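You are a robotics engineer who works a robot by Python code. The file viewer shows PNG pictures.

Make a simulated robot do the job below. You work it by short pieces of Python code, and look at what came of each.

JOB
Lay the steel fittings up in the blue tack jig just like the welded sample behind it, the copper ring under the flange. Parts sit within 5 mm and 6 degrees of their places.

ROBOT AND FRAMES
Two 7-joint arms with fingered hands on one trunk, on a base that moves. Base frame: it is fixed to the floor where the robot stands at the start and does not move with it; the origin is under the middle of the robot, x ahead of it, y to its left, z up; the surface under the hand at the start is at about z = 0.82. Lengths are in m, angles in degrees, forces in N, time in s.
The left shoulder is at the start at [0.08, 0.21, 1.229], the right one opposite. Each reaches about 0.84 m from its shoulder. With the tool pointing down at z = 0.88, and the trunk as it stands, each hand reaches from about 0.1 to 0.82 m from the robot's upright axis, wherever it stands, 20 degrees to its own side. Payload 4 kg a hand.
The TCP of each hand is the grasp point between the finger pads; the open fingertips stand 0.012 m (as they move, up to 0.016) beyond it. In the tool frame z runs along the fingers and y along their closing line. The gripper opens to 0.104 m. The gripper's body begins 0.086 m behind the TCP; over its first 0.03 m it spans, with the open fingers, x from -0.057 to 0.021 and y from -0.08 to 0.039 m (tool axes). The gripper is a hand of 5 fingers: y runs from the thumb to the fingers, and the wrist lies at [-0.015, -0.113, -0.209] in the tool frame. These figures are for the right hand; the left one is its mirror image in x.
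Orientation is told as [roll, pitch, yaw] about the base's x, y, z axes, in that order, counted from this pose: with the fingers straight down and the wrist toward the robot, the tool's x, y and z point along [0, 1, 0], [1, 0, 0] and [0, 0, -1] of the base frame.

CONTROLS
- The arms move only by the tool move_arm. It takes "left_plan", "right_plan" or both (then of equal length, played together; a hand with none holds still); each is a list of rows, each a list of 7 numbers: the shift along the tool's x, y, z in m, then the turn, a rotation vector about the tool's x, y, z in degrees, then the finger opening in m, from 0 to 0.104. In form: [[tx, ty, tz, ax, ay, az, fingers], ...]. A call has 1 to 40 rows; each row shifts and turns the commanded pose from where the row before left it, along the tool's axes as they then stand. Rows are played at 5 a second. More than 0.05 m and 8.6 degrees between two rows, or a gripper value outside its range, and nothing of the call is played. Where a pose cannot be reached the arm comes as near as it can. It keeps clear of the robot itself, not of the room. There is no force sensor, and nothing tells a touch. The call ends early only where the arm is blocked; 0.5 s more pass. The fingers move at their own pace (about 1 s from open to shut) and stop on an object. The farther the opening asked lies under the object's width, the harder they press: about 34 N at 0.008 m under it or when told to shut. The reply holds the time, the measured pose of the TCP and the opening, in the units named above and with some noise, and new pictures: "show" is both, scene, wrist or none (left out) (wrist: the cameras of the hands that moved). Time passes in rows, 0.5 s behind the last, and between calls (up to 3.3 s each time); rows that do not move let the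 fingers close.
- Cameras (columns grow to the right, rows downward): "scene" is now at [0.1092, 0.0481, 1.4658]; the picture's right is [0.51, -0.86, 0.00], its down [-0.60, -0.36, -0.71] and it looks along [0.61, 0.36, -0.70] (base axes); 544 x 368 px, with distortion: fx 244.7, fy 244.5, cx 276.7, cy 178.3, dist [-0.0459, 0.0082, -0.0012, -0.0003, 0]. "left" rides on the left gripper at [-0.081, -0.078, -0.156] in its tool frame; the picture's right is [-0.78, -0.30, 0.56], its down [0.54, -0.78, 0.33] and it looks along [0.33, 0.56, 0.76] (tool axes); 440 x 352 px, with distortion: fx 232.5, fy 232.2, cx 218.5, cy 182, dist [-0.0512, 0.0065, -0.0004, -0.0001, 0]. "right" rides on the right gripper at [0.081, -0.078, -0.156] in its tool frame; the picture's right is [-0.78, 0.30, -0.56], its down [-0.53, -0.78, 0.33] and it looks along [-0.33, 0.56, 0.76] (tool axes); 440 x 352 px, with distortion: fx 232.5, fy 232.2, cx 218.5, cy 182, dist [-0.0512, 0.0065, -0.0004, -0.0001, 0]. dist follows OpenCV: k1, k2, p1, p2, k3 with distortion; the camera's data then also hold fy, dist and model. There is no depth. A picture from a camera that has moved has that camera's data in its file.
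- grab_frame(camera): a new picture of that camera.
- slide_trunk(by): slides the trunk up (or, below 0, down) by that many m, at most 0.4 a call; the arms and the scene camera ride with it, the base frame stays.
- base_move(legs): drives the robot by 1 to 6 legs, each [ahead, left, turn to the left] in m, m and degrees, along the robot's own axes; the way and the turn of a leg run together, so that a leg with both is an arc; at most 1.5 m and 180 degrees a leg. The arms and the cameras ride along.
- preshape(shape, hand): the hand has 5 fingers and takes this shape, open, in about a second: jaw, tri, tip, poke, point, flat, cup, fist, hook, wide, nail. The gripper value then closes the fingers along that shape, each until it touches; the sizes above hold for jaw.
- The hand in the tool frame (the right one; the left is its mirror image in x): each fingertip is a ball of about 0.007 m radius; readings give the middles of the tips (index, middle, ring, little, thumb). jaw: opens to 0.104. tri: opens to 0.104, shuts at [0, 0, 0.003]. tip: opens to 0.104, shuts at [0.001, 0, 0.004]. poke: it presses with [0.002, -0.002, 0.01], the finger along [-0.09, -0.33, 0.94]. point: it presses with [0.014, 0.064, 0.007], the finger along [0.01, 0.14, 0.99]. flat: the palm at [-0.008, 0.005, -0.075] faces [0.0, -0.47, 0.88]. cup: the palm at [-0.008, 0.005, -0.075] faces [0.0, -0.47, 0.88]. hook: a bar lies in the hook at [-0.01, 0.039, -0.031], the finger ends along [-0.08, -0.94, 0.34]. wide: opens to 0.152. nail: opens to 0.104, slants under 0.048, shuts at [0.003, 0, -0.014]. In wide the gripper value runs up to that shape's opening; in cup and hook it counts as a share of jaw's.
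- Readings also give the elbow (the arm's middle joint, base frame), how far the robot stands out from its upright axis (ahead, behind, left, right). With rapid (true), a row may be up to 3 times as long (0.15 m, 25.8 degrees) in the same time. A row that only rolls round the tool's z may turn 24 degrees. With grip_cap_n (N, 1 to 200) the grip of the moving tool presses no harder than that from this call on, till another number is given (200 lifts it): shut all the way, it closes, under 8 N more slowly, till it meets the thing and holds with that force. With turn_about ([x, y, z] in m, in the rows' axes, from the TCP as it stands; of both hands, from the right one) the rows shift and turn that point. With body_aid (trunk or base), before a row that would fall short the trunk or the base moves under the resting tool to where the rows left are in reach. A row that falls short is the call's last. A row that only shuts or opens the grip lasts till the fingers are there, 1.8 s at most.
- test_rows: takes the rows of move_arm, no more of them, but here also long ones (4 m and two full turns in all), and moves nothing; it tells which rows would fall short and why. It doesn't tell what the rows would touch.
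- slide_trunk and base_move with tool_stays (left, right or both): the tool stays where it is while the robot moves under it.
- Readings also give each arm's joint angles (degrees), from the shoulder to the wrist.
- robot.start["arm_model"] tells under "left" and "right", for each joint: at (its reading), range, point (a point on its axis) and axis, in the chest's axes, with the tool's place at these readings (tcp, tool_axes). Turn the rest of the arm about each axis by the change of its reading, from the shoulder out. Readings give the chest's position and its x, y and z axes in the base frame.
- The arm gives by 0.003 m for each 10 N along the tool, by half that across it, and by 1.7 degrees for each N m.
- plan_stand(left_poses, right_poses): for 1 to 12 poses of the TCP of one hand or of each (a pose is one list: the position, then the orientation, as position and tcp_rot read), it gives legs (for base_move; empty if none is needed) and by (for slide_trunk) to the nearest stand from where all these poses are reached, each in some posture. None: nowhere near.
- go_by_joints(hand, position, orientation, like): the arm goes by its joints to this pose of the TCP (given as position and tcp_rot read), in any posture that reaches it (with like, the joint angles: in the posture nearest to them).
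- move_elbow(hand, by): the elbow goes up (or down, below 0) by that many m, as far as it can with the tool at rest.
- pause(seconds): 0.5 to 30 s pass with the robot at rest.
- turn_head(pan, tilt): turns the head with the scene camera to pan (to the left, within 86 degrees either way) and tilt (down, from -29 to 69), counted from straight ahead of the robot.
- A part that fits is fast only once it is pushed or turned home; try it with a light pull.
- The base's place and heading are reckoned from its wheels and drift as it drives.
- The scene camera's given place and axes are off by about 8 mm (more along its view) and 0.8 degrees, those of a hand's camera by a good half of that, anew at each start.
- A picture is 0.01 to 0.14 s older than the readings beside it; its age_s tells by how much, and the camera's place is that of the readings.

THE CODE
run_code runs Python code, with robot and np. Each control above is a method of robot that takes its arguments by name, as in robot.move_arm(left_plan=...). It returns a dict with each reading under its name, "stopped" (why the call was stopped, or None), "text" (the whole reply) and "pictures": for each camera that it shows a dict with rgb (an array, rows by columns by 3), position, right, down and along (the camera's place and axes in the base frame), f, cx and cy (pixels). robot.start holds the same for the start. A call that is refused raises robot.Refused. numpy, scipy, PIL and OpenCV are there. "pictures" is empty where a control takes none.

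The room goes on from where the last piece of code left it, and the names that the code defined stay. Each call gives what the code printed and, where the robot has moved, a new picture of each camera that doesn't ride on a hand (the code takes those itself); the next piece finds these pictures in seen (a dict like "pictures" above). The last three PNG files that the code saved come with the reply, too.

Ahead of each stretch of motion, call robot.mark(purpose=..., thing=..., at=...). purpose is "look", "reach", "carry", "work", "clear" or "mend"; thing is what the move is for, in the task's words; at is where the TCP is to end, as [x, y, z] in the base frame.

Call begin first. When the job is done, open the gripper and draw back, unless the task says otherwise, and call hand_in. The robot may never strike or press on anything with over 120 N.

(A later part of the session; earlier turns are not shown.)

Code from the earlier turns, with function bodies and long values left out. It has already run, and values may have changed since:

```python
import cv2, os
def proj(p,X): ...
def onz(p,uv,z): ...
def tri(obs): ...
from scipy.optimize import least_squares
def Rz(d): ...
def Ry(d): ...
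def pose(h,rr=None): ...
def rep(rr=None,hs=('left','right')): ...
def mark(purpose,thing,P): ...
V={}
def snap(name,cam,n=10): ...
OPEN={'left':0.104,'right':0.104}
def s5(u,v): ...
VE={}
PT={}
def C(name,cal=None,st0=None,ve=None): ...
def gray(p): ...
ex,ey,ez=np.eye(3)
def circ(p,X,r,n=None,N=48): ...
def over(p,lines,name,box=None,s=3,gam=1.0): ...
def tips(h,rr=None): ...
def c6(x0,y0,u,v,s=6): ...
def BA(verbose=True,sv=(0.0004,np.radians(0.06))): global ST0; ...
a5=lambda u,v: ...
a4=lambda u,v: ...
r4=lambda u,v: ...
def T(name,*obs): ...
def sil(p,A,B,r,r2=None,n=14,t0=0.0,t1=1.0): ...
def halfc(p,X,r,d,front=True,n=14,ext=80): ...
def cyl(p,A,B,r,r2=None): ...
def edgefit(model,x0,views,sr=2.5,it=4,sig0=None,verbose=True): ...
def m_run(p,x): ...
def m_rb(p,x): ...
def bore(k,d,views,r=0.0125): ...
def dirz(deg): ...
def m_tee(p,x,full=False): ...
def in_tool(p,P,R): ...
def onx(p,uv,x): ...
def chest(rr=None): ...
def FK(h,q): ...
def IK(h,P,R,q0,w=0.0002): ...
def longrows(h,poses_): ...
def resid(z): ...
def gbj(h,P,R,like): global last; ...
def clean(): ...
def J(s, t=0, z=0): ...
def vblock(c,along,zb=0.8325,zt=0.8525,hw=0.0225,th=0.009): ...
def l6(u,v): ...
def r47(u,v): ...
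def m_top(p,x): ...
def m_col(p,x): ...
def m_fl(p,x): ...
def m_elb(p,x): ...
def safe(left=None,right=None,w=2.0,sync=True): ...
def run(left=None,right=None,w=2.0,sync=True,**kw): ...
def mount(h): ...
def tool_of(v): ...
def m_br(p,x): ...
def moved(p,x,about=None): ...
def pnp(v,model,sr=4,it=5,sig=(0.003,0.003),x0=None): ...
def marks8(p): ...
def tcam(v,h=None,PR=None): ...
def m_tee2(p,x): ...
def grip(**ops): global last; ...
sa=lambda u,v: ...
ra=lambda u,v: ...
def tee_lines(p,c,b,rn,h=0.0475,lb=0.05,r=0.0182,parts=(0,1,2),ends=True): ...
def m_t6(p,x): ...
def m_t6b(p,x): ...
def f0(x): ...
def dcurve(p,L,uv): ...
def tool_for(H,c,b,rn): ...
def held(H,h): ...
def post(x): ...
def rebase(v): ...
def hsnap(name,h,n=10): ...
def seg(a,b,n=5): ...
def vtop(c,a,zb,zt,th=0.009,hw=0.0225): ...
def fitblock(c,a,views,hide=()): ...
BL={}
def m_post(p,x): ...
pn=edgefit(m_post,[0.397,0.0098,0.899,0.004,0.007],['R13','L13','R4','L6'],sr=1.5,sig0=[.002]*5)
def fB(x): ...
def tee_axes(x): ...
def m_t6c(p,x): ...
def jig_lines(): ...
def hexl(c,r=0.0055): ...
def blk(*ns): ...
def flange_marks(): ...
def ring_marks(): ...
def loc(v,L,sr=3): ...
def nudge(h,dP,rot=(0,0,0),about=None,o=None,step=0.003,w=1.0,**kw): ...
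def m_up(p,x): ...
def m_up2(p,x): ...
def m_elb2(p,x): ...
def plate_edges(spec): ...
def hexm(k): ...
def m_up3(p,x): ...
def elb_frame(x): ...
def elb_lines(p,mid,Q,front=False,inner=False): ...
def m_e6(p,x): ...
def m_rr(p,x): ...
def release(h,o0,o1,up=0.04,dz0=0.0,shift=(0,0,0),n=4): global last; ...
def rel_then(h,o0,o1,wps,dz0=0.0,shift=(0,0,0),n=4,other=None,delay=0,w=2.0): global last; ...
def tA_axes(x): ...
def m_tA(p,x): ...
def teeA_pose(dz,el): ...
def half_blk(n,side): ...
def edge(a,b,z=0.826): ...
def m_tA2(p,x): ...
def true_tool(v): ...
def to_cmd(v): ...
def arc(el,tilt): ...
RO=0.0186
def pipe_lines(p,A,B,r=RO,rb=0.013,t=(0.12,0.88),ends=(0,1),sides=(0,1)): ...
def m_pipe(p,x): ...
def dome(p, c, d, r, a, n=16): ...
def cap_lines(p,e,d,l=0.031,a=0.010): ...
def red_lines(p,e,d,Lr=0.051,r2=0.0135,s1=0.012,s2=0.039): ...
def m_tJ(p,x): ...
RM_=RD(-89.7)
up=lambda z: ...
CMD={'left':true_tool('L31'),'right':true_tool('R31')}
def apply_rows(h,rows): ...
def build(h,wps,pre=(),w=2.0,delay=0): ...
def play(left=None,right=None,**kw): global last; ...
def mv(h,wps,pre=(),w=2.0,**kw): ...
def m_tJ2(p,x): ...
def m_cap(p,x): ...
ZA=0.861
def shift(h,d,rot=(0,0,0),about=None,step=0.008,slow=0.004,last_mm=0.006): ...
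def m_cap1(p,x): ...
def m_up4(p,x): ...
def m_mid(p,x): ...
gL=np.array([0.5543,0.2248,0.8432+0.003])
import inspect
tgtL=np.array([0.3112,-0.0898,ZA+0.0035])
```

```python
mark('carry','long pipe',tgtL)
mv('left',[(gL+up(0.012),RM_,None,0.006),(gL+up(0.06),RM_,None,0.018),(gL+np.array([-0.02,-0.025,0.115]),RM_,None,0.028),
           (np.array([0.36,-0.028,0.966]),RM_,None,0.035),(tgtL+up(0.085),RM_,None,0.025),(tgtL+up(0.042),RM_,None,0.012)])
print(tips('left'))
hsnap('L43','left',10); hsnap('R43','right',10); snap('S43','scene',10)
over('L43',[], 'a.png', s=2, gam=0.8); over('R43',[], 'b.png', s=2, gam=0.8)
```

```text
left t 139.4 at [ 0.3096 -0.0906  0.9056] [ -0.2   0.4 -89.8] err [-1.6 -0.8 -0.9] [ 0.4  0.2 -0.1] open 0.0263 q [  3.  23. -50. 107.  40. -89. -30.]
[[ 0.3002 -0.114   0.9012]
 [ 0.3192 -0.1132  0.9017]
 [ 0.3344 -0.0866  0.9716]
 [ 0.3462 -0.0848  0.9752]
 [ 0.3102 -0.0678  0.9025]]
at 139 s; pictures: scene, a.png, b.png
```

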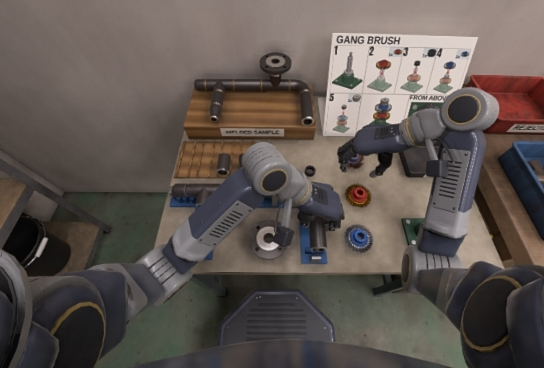

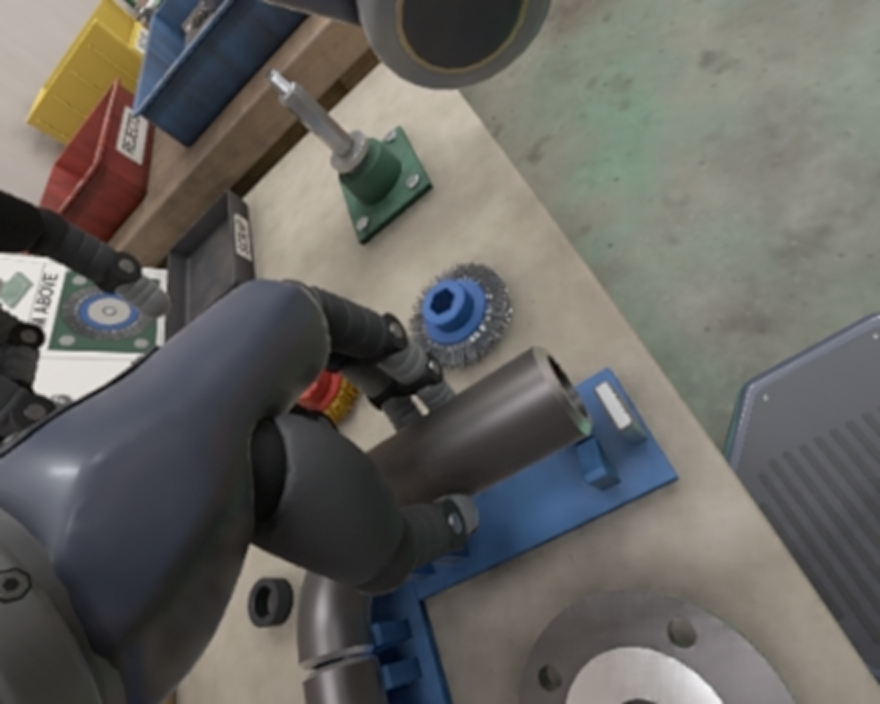

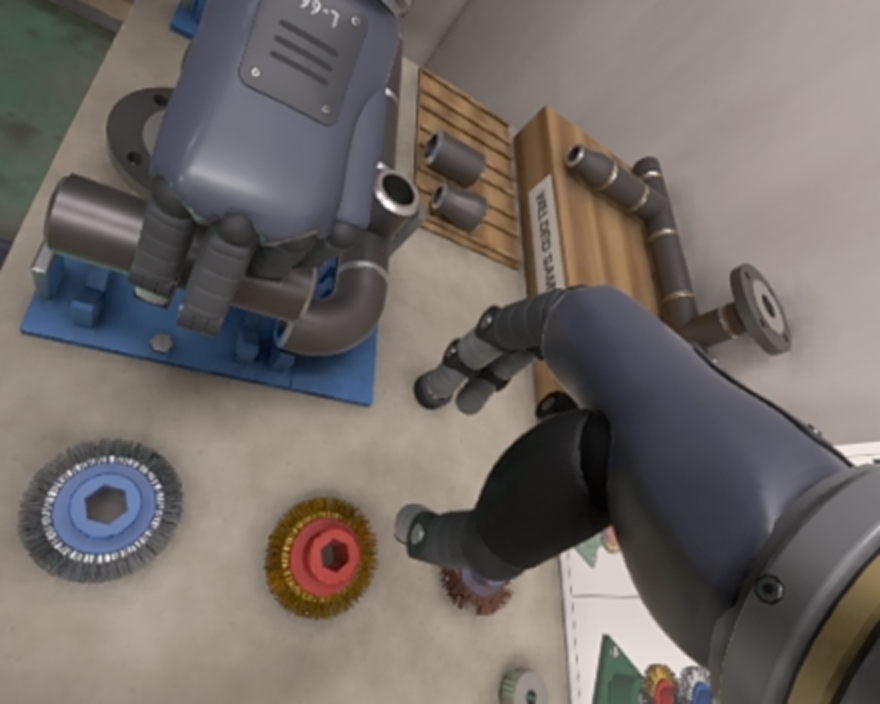

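```python
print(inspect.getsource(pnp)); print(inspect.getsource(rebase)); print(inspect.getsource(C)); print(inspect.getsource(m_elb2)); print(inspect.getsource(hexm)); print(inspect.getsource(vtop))
print({k:np.round(v,4) for k,v in PT.items()})
loc('R_a',blk('b3','b4','e2')+flange_marks()+ring_marks()+m_post(None,pn)+hexm('hexR'))
print(VE['R_a'])
over('R_a',blk('b3','b4','e2','e1')+flange_marks()+ring_marks()+m_post(None,pn)+hexm('hexR'),'a.png',box=(0,0,230,220),s=5,gam=0.7)
over('R43',[],'b.png',box=(0,60,230,220),s=5,gam=0.7)
over('L43',[],'c.png',box=(130,150,400,352),s=4,gam=0.7)
```

```text
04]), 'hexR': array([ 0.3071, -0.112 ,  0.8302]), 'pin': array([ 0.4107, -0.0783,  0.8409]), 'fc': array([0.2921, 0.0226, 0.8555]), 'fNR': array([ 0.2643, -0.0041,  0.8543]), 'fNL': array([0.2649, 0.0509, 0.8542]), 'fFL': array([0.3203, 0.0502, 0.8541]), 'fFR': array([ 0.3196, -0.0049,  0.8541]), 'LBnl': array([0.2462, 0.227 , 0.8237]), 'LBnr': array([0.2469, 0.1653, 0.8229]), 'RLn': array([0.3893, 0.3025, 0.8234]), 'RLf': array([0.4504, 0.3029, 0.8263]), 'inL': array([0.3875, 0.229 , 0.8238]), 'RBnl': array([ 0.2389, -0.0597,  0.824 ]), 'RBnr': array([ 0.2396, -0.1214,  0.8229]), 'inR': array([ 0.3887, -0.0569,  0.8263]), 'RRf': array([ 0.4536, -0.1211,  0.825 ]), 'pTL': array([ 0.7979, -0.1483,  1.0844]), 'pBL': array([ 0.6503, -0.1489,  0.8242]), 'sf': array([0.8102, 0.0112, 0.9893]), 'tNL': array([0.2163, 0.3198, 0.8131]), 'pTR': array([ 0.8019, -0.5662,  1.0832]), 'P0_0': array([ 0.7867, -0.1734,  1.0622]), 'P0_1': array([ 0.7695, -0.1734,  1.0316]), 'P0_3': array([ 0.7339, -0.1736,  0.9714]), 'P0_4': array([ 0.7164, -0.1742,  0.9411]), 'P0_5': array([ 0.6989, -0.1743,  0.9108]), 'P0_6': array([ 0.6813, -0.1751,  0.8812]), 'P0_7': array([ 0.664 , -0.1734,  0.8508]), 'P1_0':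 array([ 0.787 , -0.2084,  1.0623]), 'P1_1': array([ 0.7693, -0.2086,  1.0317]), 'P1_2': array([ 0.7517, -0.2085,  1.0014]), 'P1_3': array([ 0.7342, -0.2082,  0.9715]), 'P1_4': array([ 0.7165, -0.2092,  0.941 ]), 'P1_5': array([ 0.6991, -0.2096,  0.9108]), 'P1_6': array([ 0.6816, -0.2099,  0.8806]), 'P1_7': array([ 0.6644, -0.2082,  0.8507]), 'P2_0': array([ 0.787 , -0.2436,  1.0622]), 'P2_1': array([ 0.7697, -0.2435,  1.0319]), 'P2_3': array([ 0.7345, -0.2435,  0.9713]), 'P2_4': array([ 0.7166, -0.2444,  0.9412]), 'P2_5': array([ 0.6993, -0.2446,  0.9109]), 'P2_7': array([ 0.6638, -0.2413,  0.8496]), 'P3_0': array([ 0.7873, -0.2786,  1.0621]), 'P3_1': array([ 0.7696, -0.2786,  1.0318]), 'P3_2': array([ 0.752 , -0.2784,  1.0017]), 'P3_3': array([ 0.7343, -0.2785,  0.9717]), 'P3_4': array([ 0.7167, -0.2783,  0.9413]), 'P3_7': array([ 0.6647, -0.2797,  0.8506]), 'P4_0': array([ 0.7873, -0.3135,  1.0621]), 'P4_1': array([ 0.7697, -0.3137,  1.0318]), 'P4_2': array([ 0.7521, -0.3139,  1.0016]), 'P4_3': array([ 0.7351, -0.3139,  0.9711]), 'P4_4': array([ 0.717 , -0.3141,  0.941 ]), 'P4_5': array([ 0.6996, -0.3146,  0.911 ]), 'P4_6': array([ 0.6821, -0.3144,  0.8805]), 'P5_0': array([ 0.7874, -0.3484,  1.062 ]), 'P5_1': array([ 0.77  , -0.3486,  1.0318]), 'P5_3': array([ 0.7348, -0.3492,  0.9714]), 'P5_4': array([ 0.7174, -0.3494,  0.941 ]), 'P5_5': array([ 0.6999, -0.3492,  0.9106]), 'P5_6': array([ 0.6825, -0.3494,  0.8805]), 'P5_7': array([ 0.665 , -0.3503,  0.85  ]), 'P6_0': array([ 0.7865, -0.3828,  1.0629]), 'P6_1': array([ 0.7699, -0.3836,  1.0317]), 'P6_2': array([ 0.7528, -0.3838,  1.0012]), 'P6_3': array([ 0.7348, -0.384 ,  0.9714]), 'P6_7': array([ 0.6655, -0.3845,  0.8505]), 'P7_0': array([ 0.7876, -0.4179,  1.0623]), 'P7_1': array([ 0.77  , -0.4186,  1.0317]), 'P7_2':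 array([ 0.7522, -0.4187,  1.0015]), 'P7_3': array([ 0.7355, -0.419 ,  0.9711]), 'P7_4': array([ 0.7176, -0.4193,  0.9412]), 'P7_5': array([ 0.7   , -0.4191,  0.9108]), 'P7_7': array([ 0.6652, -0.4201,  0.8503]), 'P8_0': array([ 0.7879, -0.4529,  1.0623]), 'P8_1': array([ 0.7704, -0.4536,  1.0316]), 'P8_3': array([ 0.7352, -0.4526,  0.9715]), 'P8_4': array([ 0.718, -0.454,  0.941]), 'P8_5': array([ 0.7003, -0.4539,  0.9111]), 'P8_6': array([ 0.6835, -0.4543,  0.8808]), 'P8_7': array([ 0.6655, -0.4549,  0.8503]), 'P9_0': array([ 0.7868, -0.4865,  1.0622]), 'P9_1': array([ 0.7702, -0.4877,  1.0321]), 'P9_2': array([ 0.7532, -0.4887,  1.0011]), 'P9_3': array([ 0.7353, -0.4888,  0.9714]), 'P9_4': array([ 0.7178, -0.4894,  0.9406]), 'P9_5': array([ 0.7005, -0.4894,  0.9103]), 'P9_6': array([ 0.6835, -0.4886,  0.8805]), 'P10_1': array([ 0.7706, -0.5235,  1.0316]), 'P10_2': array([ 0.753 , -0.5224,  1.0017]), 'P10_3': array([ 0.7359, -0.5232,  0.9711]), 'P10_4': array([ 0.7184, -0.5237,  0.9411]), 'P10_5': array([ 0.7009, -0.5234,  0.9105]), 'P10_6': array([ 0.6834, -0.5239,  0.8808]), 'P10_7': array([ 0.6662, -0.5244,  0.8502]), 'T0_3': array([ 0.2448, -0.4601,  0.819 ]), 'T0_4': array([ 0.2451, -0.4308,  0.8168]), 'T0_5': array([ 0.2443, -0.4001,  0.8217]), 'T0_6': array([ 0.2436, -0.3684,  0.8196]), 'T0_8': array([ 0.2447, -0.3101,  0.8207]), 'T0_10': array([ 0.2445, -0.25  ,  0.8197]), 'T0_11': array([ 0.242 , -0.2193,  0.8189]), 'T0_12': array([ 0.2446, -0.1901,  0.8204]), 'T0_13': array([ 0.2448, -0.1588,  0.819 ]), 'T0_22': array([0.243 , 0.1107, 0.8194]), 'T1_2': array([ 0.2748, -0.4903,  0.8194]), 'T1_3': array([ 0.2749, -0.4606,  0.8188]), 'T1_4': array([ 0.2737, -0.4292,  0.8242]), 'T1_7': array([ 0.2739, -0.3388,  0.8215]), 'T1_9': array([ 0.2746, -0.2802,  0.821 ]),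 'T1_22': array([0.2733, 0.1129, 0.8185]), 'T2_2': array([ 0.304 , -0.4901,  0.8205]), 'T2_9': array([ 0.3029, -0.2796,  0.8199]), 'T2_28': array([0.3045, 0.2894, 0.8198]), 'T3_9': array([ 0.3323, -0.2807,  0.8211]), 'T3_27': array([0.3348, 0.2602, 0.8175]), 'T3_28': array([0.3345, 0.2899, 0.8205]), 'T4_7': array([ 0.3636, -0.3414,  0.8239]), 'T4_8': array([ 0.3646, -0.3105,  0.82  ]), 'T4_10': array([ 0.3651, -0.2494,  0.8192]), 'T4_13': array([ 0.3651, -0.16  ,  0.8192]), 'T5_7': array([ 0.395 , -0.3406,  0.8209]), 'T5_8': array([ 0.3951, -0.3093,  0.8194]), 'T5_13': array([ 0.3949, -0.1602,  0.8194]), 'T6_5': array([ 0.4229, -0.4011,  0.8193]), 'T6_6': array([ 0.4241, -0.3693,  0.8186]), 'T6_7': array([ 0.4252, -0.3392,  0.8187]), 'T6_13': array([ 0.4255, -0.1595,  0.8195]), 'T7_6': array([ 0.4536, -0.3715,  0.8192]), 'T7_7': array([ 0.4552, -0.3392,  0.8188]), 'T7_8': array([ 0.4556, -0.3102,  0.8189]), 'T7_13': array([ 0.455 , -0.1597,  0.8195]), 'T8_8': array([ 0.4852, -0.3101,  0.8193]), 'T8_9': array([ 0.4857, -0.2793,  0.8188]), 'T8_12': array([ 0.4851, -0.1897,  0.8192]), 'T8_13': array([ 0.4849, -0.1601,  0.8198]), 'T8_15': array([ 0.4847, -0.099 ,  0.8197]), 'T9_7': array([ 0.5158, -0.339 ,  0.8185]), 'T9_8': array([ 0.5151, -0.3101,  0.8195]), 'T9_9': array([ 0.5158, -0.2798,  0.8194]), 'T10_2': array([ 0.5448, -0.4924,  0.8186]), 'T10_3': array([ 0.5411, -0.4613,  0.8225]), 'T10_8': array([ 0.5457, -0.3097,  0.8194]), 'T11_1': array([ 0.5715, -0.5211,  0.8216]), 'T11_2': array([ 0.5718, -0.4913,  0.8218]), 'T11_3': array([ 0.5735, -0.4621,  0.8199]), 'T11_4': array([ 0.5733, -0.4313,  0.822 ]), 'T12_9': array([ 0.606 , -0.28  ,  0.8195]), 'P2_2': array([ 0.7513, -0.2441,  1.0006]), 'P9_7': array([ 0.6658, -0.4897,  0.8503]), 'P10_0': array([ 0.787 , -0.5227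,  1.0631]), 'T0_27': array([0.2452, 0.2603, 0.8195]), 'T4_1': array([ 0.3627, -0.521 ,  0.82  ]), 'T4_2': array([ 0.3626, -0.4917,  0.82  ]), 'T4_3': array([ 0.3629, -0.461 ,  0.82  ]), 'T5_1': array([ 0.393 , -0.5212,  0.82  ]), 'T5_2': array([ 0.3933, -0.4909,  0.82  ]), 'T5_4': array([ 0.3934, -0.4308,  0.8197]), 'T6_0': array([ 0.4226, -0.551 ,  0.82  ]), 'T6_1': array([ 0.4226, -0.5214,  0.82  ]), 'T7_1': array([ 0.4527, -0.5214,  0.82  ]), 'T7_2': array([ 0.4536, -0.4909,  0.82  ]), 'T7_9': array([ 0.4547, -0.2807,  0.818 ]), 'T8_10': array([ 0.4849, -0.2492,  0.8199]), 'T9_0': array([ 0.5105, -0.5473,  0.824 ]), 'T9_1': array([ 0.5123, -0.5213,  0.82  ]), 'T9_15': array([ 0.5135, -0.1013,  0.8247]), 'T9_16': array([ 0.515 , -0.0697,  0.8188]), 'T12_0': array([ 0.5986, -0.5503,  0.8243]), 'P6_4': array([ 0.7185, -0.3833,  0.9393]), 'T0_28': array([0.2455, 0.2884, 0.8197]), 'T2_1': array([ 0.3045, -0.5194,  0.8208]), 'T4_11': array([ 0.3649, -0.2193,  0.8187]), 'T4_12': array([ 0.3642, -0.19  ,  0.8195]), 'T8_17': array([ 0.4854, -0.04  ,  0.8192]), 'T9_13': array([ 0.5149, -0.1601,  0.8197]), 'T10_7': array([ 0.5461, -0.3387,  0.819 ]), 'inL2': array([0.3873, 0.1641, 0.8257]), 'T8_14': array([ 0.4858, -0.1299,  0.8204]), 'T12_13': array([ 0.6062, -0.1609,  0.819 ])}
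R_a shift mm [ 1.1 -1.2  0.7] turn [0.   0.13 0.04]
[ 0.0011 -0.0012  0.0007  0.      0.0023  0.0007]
at 139 s; pictures: a.png, b.png, c.png
```

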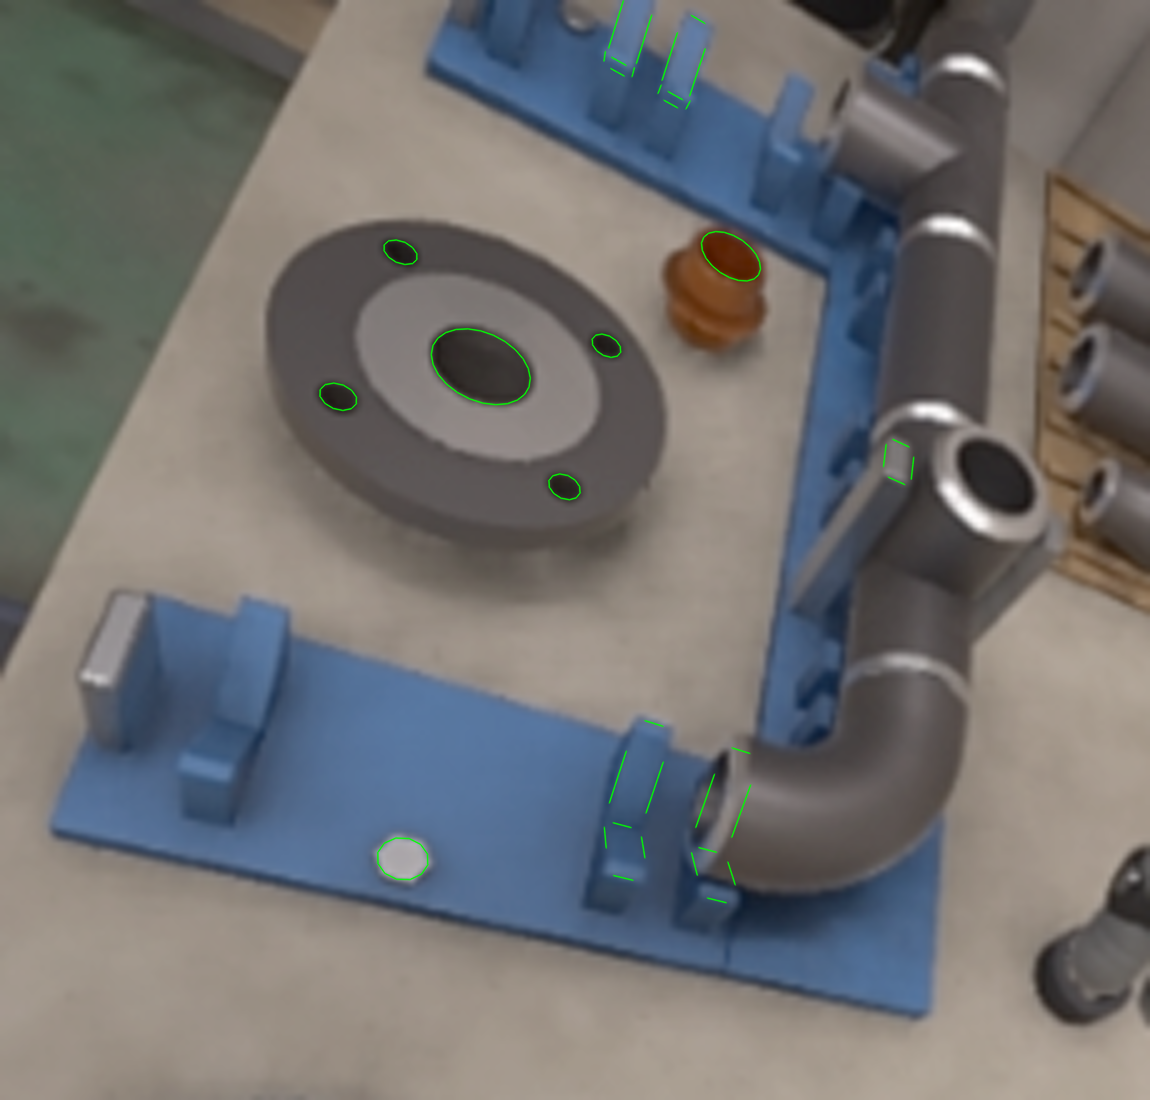

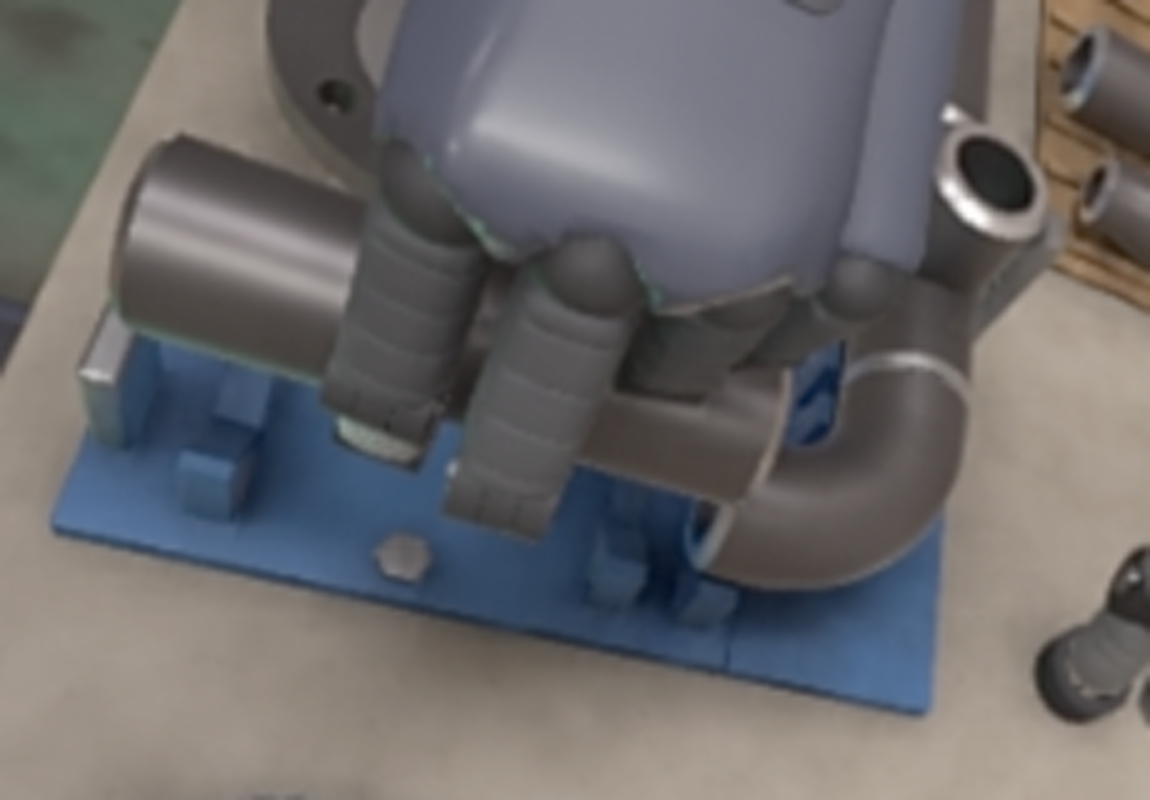

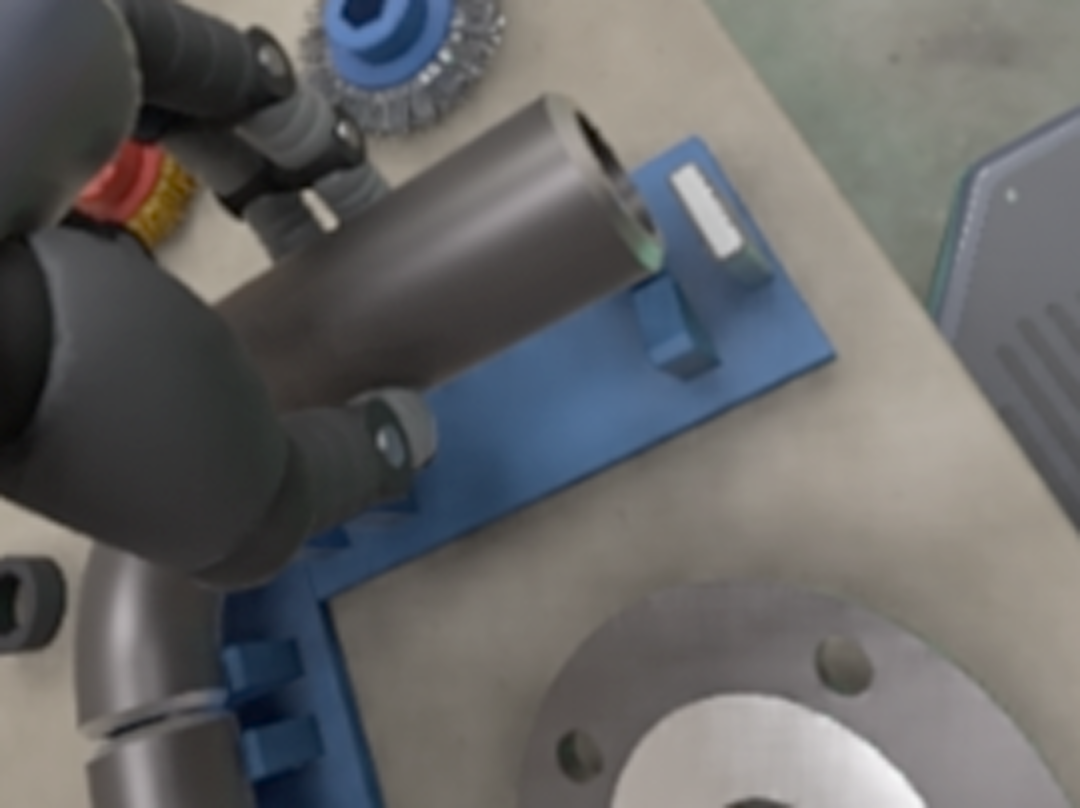

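```python
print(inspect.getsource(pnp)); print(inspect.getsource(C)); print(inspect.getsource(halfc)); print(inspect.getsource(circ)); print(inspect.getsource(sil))
def seg(A,B,n=10,t0=0.12,t1=0.88):
    A=np.array(A,float);B=np.array(B,float); return A+np.linspace(t0,t1,n)[:,None]*(B-A)
def stop_top(c,wx=0.003,wy=0.012):
    c=np.array(c[:3]); q=[c+a*wx*ex+b*wy*ey for a,b in((-1,-1),(1,-1),(1,1),(-1,1))]
    return [seg(q[i],q[(i+1)%4],n=(4,10)[i%2],t0=0.25,t1=0.75) for i in range(4)]
def relreg(v,ref,mask,zplane=0.825):
    """place view v from view ref (nearly the same pose) by tracked points"""
    a=C(ref); VE.pop(v,None); b=C(v)
    g0=cv2.cvtColor(a['rgb'].astype(np.uint8),cv2.COLOR_RGB2GRAY); g1=cv2.cvtColor(b['rgb'].astype(np.uint8),cv2.COLOR_RGB2GRAY)
    p0=cv2.goodFeaturesToTrack(g0,200,0.02,6,mask=mask); p1,st,er=cv2.calcOpticalFlowPyrLK(g0,g1,p0,None,winSize=(13,13),maxLevel=1)
    return p0[st[:,0]==1,0],p1[st[:,0]==1,0]
m=np.zeros((352,440),np.uint8); m[170:320,0:190]=255; m[60:140,205:300]=255; m[120:200,370:400]=255
p0,p1=relreg('R43','R_a',m); d=p1-p0; print(np.median(d,0),d.std(0),len(d))
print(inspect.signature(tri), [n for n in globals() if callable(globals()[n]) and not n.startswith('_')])
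```

```text
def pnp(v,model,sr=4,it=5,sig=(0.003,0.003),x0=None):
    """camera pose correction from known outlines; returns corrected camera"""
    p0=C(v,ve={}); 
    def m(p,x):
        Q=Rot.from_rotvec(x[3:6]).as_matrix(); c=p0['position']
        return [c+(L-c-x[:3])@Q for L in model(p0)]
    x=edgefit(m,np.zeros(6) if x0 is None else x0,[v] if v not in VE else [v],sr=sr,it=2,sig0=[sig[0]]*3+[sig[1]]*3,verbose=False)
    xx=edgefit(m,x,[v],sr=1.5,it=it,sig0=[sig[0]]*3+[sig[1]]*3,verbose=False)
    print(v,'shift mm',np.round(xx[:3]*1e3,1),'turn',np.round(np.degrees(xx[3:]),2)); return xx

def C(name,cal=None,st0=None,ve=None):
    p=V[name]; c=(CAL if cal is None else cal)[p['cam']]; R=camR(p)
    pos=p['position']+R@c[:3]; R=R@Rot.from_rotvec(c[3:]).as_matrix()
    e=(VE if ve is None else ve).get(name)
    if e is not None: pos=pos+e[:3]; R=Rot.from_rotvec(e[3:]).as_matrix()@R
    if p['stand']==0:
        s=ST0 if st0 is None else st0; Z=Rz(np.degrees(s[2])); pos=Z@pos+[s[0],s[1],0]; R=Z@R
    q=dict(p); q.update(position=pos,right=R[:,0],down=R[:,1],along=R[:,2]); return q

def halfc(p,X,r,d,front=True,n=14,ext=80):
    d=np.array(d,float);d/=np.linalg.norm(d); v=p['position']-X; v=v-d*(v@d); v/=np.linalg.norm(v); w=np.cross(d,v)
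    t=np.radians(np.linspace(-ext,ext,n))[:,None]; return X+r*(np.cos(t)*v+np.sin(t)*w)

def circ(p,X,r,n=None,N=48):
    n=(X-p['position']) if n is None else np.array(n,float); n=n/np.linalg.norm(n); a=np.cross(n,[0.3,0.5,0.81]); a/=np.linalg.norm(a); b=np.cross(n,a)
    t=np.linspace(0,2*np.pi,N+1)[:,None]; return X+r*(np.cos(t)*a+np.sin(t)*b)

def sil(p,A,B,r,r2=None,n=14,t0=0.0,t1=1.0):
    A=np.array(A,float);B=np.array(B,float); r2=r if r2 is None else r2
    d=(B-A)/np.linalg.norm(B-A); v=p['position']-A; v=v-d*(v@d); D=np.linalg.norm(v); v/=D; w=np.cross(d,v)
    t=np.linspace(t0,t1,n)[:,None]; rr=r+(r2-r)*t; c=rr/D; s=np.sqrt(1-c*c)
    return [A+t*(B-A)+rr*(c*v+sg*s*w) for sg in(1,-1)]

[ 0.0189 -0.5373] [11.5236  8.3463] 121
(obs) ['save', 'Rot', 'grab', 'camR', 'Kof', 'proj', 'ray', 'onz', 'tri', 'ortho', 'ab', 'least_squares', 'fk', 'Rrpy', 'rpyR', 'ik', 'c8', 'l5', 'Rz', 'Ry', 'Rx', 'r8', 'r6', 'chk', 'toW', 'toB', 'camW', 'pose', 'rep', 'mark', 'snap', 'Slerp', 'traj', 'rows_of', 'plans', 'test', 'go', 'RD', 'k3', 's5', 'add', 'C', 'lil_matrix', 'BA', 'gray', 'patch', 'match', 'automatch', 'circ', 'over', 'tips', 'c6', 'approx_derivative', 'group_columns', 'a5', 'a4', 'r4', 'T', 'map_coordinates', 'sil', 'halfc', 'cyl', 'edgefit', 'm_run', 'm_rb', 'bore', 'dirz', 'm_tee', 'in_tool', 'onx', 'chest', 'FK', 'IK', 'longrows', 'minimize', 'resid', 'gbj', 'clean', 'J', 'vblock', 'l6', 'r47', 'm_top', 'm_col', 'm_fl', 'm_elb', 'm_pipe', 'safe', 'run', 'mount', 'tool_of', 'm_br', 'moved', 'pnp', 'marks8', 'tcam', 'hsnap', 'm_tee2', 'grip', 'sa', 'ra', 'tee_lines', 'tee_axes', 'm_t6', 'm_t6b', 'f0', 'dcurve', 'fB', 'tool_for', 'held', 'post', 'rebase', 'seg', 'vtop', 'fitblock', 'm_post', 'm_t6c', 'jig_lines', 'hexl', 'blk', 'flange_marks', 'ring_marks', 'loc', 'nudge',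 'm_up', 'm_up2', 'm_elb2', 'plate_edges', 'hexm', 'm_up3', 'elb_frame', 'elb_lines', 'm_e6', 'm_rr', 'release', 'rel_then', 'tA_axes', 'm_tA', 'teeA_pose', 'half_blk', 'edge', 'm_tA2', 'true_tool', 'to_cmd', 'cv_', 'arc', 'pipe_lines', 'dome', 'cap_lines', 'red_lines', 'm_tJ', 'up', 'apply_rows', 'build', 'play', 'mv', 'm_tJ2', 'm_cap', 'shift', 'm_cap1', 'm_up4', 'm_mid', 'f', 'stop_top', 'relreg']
at 139 s; pictures: none, as the robot has not moved
```

```python
def seg(a,b,n=5): return np.linspace(a,b,n+2)[1:-1]
def reg_like(v,ref,boxes,z=0.83):
    a=C(ref); m=np.zeros(a['rgb'].shape[:2],np.uint8)
    for b in boxes: m[b[1]:b[3],b[0]:b[2]]=255
    p0,p1=relreg(v,ref,m); d=p1-p0; k=np.linalg.norm(d-np.median(d,0),axis=1)<1.2
    X=np.array([onz(a,u,z) for u in p0[k]]); x0=VE.get(ref,np.zeros(6))
    def f(x): return np.r_[(proj(C(v,ve={v:x}),X)-p1[k]).ravel(),0.2*(x-x0)/0.002]
    s=least_squares(f,x0,loss='cauchy',f_scale=0.2,x_scale=0.001); VE[v]=s.x; print(v,k.sum(),np.round(s.x*1e3,1),np.median(np.abs(s.fun)))
reg_like('R43','R_a',[(0,165,195,320),(205,60,300,140),(370,120,400,200),(235,300,280,350)])
# plate edges of the right branch from R_a
RBe=lambda x:edge((x[0],-0.12),(x[0]+0.0,-0.06))+edge((0.245,x[1]-0.0003),(0.38,x[1]+0.0004))
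loc('L43',flange_marks()[2:4]+hexm('hexR')[:0]+edge(PT['RBnl'][:2],PT['inR'][:2],0.8245)+edge(PT['RBnl'][:2],PT['RBnr'][:2],0.8245)+half_blk('r8',1)+half_blk('r9',1))
stR=edgefit(lambda p,x:m_post(p,x),[0.2456,-0.0903,0.860,0.003,0.012],['R_a','L43'],sr=2.5,sig0=[0.003,0.003,0.003,0.001,0.002])
def m_long(p,x):
    c=x[:3]; d=Rz(np.degrees(x[3]))@Ry(np.degrees(x[4]))@ex; A=c-x[5]/2*d; B=c+x[5]/2*d
    if p['cam']=='left': return pipe_lines(p,A,B,t=(0.06,0.3),ends=(0,))+[circ(p,A,0.013,d,N=20)]
    if p['cam']=='right':
        s=sil(p,A,B,RO,n=8,t0=0.05,t1=0.25)+sorted(sil(p,A,B,RO,n=8,t0=0.75,t1=0.95),key=lambda l:l[0,2])[:1]
        return s+[halfc(p,A+0.003*d,RO,d,ext=60),halfc(p,B-0.003*d,RO,d,ext=45)]
    return pipe_lines(p,A,B,t=(0.06,0.35),ends=(0,))
xl=edgefit(m_long,[0.311,-0.0905,0.902,0.005,0,0.12],['L43','R43'],sr=3,sig0=[0.004]*3+[0.03,0.03,0.003])
xl=edgefit(m_long,xl,['L43','R43'],sr=1.5,sig0=[0.004]*3+[0.03,0.03,0.003])
eE=edgefit(lambda p,x:[circ(p,x[:3],0.0125,ex,N=24),halfc(p,x[:3]+0.0033*ex,RO,ex,ext=70)],[0.3725,-0.0895,0.861],['R_a','S_a'],sr=2,sig0=[0.003,0.001,0.001])
def eL(p): return [circ(p,eE,0.0125,ex,N=24),halfc(p,eE+0.0033*ex,RO,ex,ext=70)]
over('R43',m_long(C('R43'),xl)+m_post(None,stR)+eL(C('R43'))+hexm('hexR'),'a.png',box=(0,60,230,220),s=5,gam=0.7)
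over('L43',m_long(C('L43'),xl)+m_post(None,stR)+flange_marks()+edge(PT['RBnl'][:2],PT['inR'][:2],0.8245)+blk('r8','r9'),'b.png',box=(130,150,400,352),s=4,gam=0.7)
over('R_a',m_post(None,stR)+eL(C('R_a')),'c.png',box=(0,100,200,200),s=6,gam=0.7)
print(true_tool('L43')[0],pose('left')[0])
```

```text
R43 113 [ 1.2 -1.   0.9 -1.2  2.9  0.4] 0.07424550971305166
L43 shift mm [ 2.  -1.5 -6.6] turn [ 0.01 -0.04 -0.03]
[ 0.2448 -0.0906  0.8627  0.0027  0.0129] mad 0.16
[ 0.3128 -0.0903  0.9012 -0.0304 -0.0095  0.1231] mad 0.44
[ 0.3127 -0.0904  0.9014 -0.0291 -0.0057  0.1232] mad 0.23
[ 0.3708 -0.0894  0.8612] mad 0.13
[ 0.3117 -0.0921  0.8991] [ 0.3096 -0.0906  0.9056]
at 139 s; pictures: a.png, b.png, c.png
```

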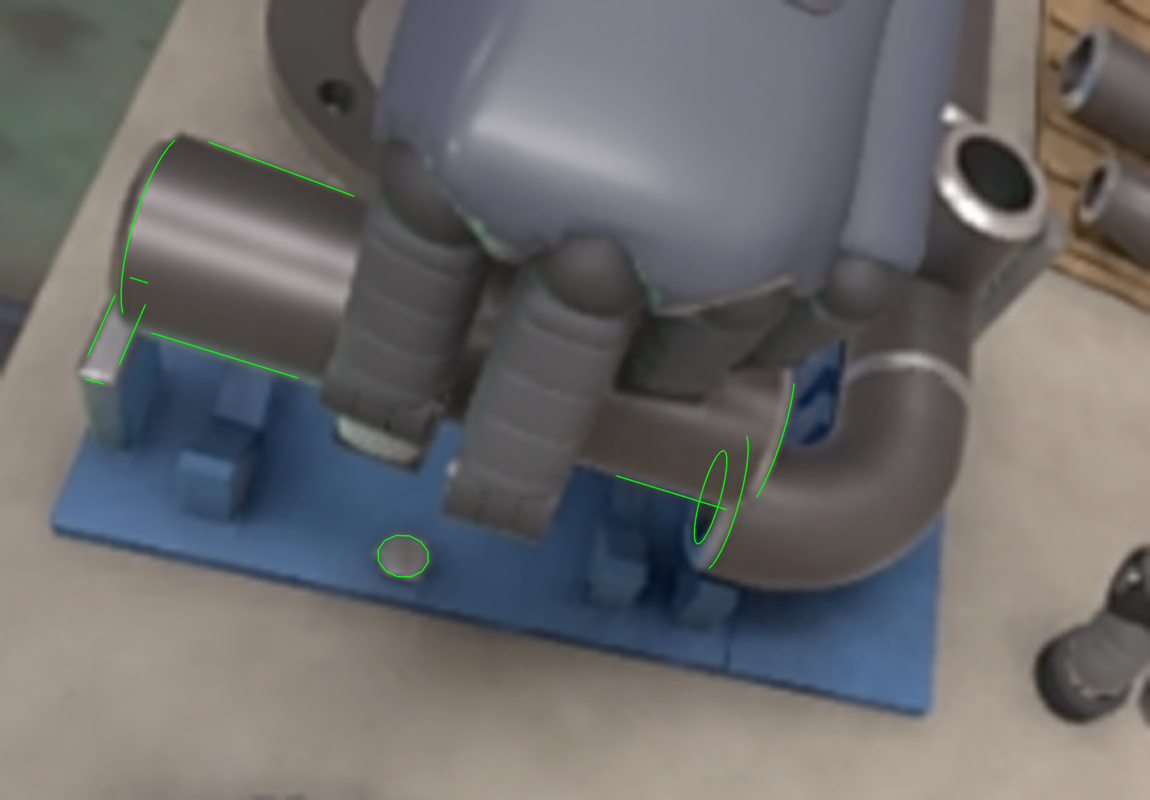

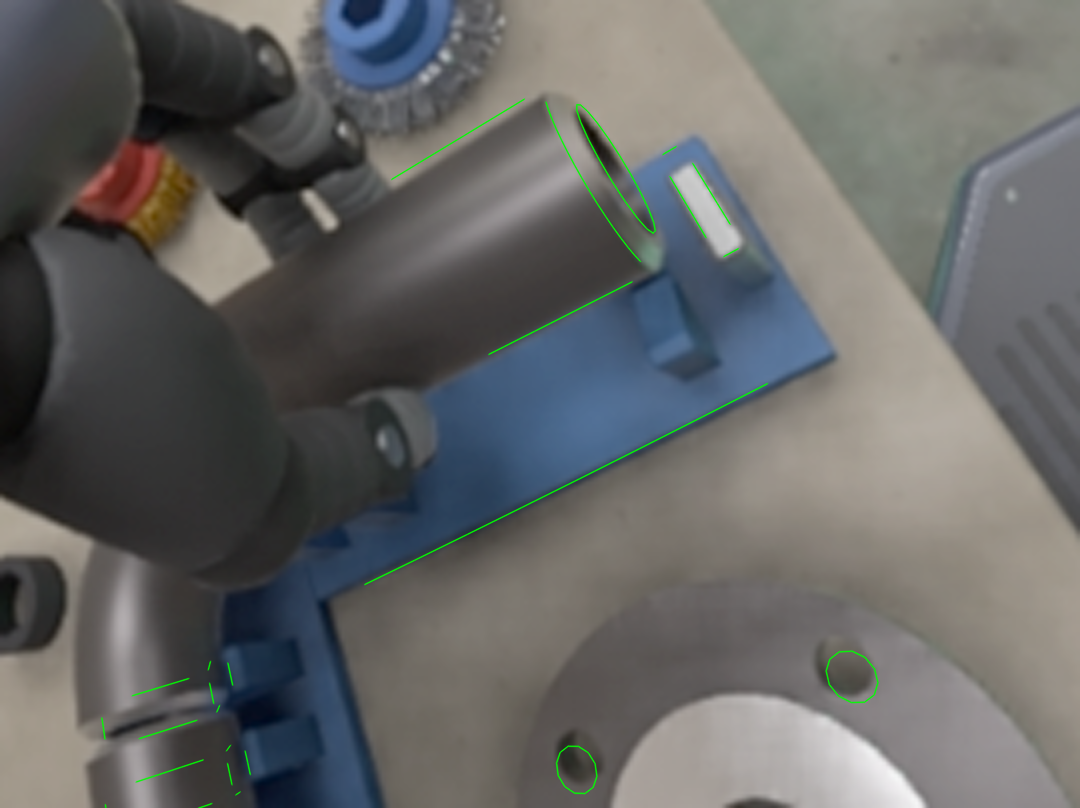

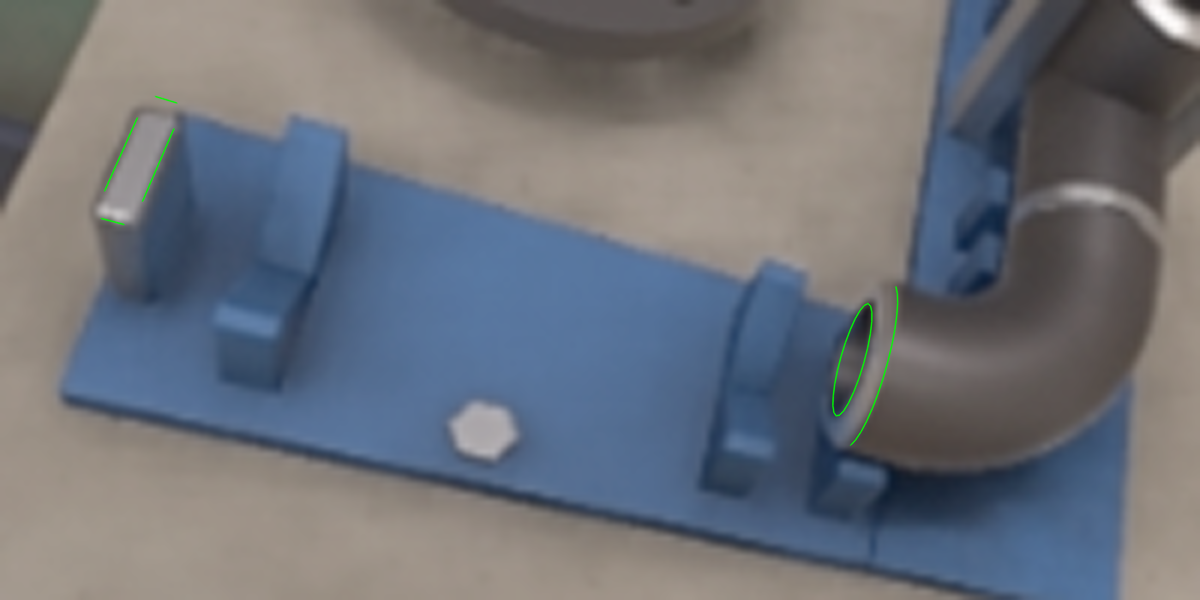

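```python
VE.pop('L43',None)
Lk=flange_marks()[1:2]+flange_marks()[4:5]+half_blk('r8',1)+half_blk('r9',1)
over('L43',Lk+m_post(None,[0.2456,-0.0903,0.860,0.003,0.012])+edge(PT['RBnl'][:2],PT['inR'][:2],0.8245)+m_long(C('L43'),[0.311,-0.0905,0.902,0.005,0,0.12]),'a.png',box=(130,150,400,352),s=4,gam=0.7)
over('S43',m_long(C('S43'),[0.311,-0.0905,0.902,0.005,0,0.12])+m_post(None,[0.2456,-0.0903,0.860,0.003,0.012]),'b.png',box=(270,180,360,280),s=9,gam=0.7)
```

```text
at 139 s; pictures: a.png, b.png
```

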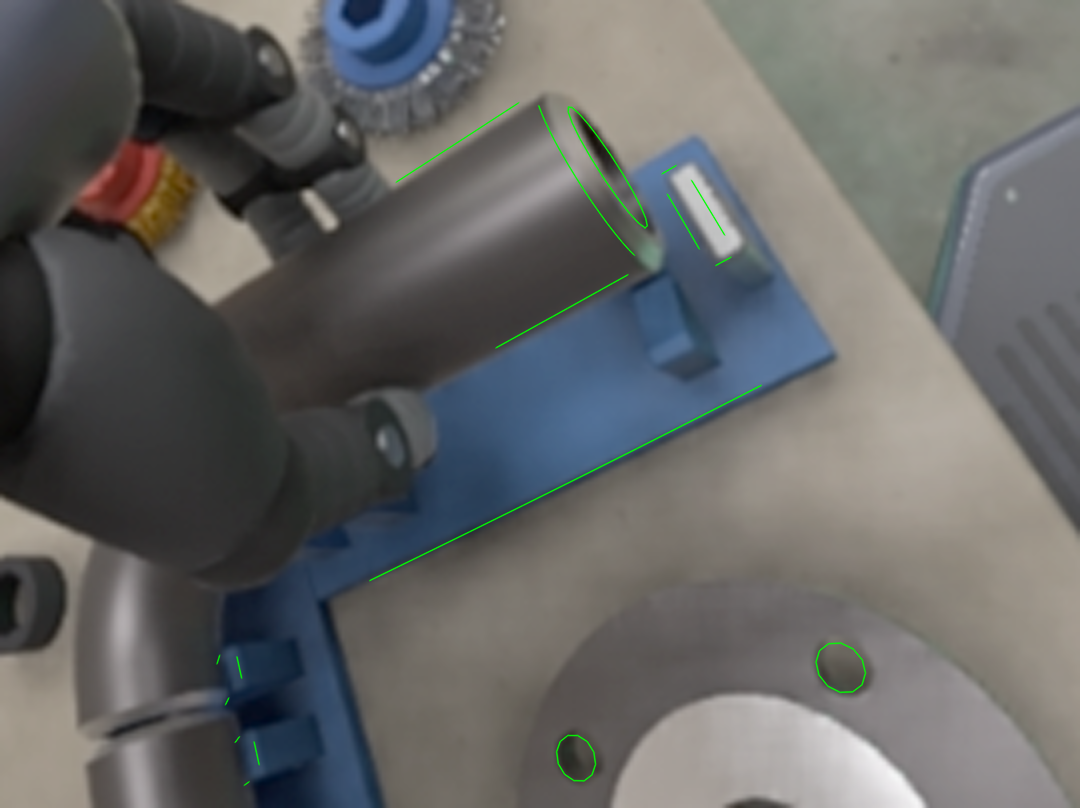

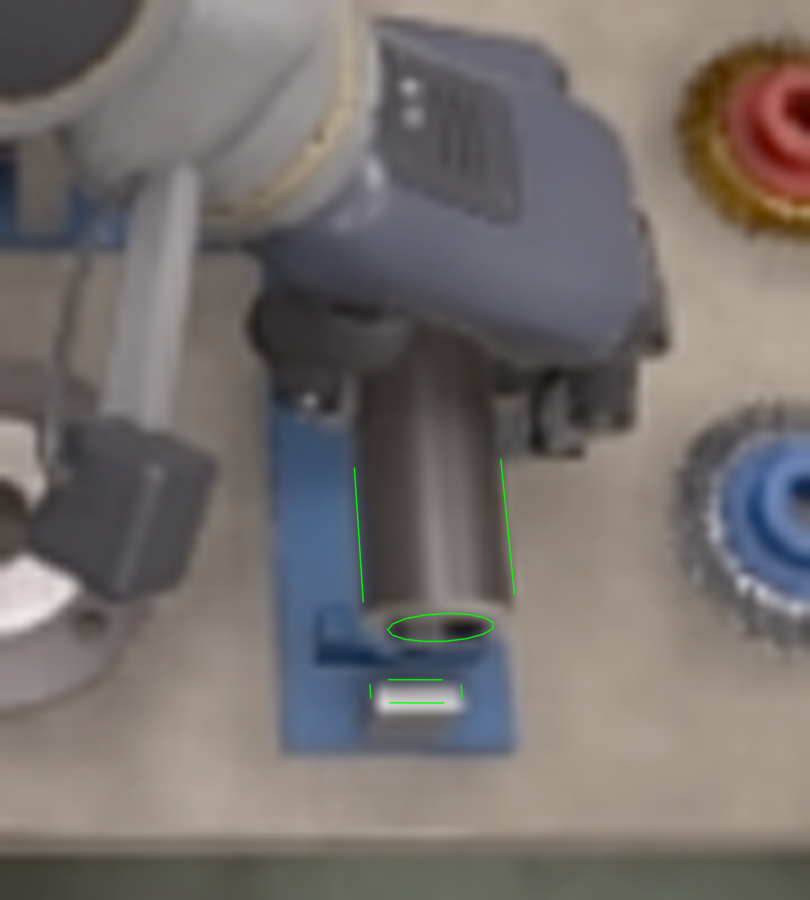

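```python
VE['L43']=pnp('L43',lambda p:flange_marks()[1:2]+flange_marks()[4:5],sr=2,sig=(0.0006,0.001))
stR=edgefit(lambda p,x:m_post(p,x),[0.244,-0.0903,0.860,0.003,0.011],['R_a','L43','S_a'],sr=2,sig0=[0.003,0.003,0.003,0.001,0.002])
xl=edgefit(m_long,[0.310,-0.0903,0.902,0.0,0,0.12],['L43','R43','S43'],sr=2.5,sig0=[0.004]*3+[0.03,0.03,0.003])
xl=edgefit(m_long,xl,['L43','R43','S43'],sr=1.5,sig0=[0.004]*3+[0.03,0.03,0.003])
print('ends',xl[0]-xl[5]/2,xl[0]+xl[5]/2,'stop face',stR[0]+stR[3],'elbow',eE, 'yaw/pitch',np.degrees(xl[3:5]))
over('R43',m_long(C('R43'),xl)+m_post(None,stR)+eL(C('R43'))+hexm('hexR'),'a.png',box=(0,60,230,220),s=5,gam=0.7)
over('L43',m_long(C('L43'),xl)+m_post(None,stR)+flange_marks(),'b.png',box=(130,150,400,352),s=4,gam=0.7)
print(true_tool('L43')[0],pose('left')[0])
```

```text
L43 shift mm [-0.2 -0.2  0.3] turn [-0.01 -0.    0.02]
[ 0.2435 -0.0906  0.8592  0.0032  0.011 ] mad 0.11
[ 0.3108 -0.0907  0.9018 -0.0187  0.0039  0.1218] mad 0.23
[ 0.3108 -0.0907  0.9017 -0.0174  0.0044  0.1216] mad 0.17
ends 0.24998275674171738 0.3716241735911561 stop face 0.24665389225633638 elbow [ 0.3708 -0.0894  0.8612] yaw/pitch [-0.9994  0.2496]
[ 0.3094 -0.0908  0.9059] [ 0.3096 -0.0906  0.9056]
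at 139 s; pictures: a.png, b.png
```

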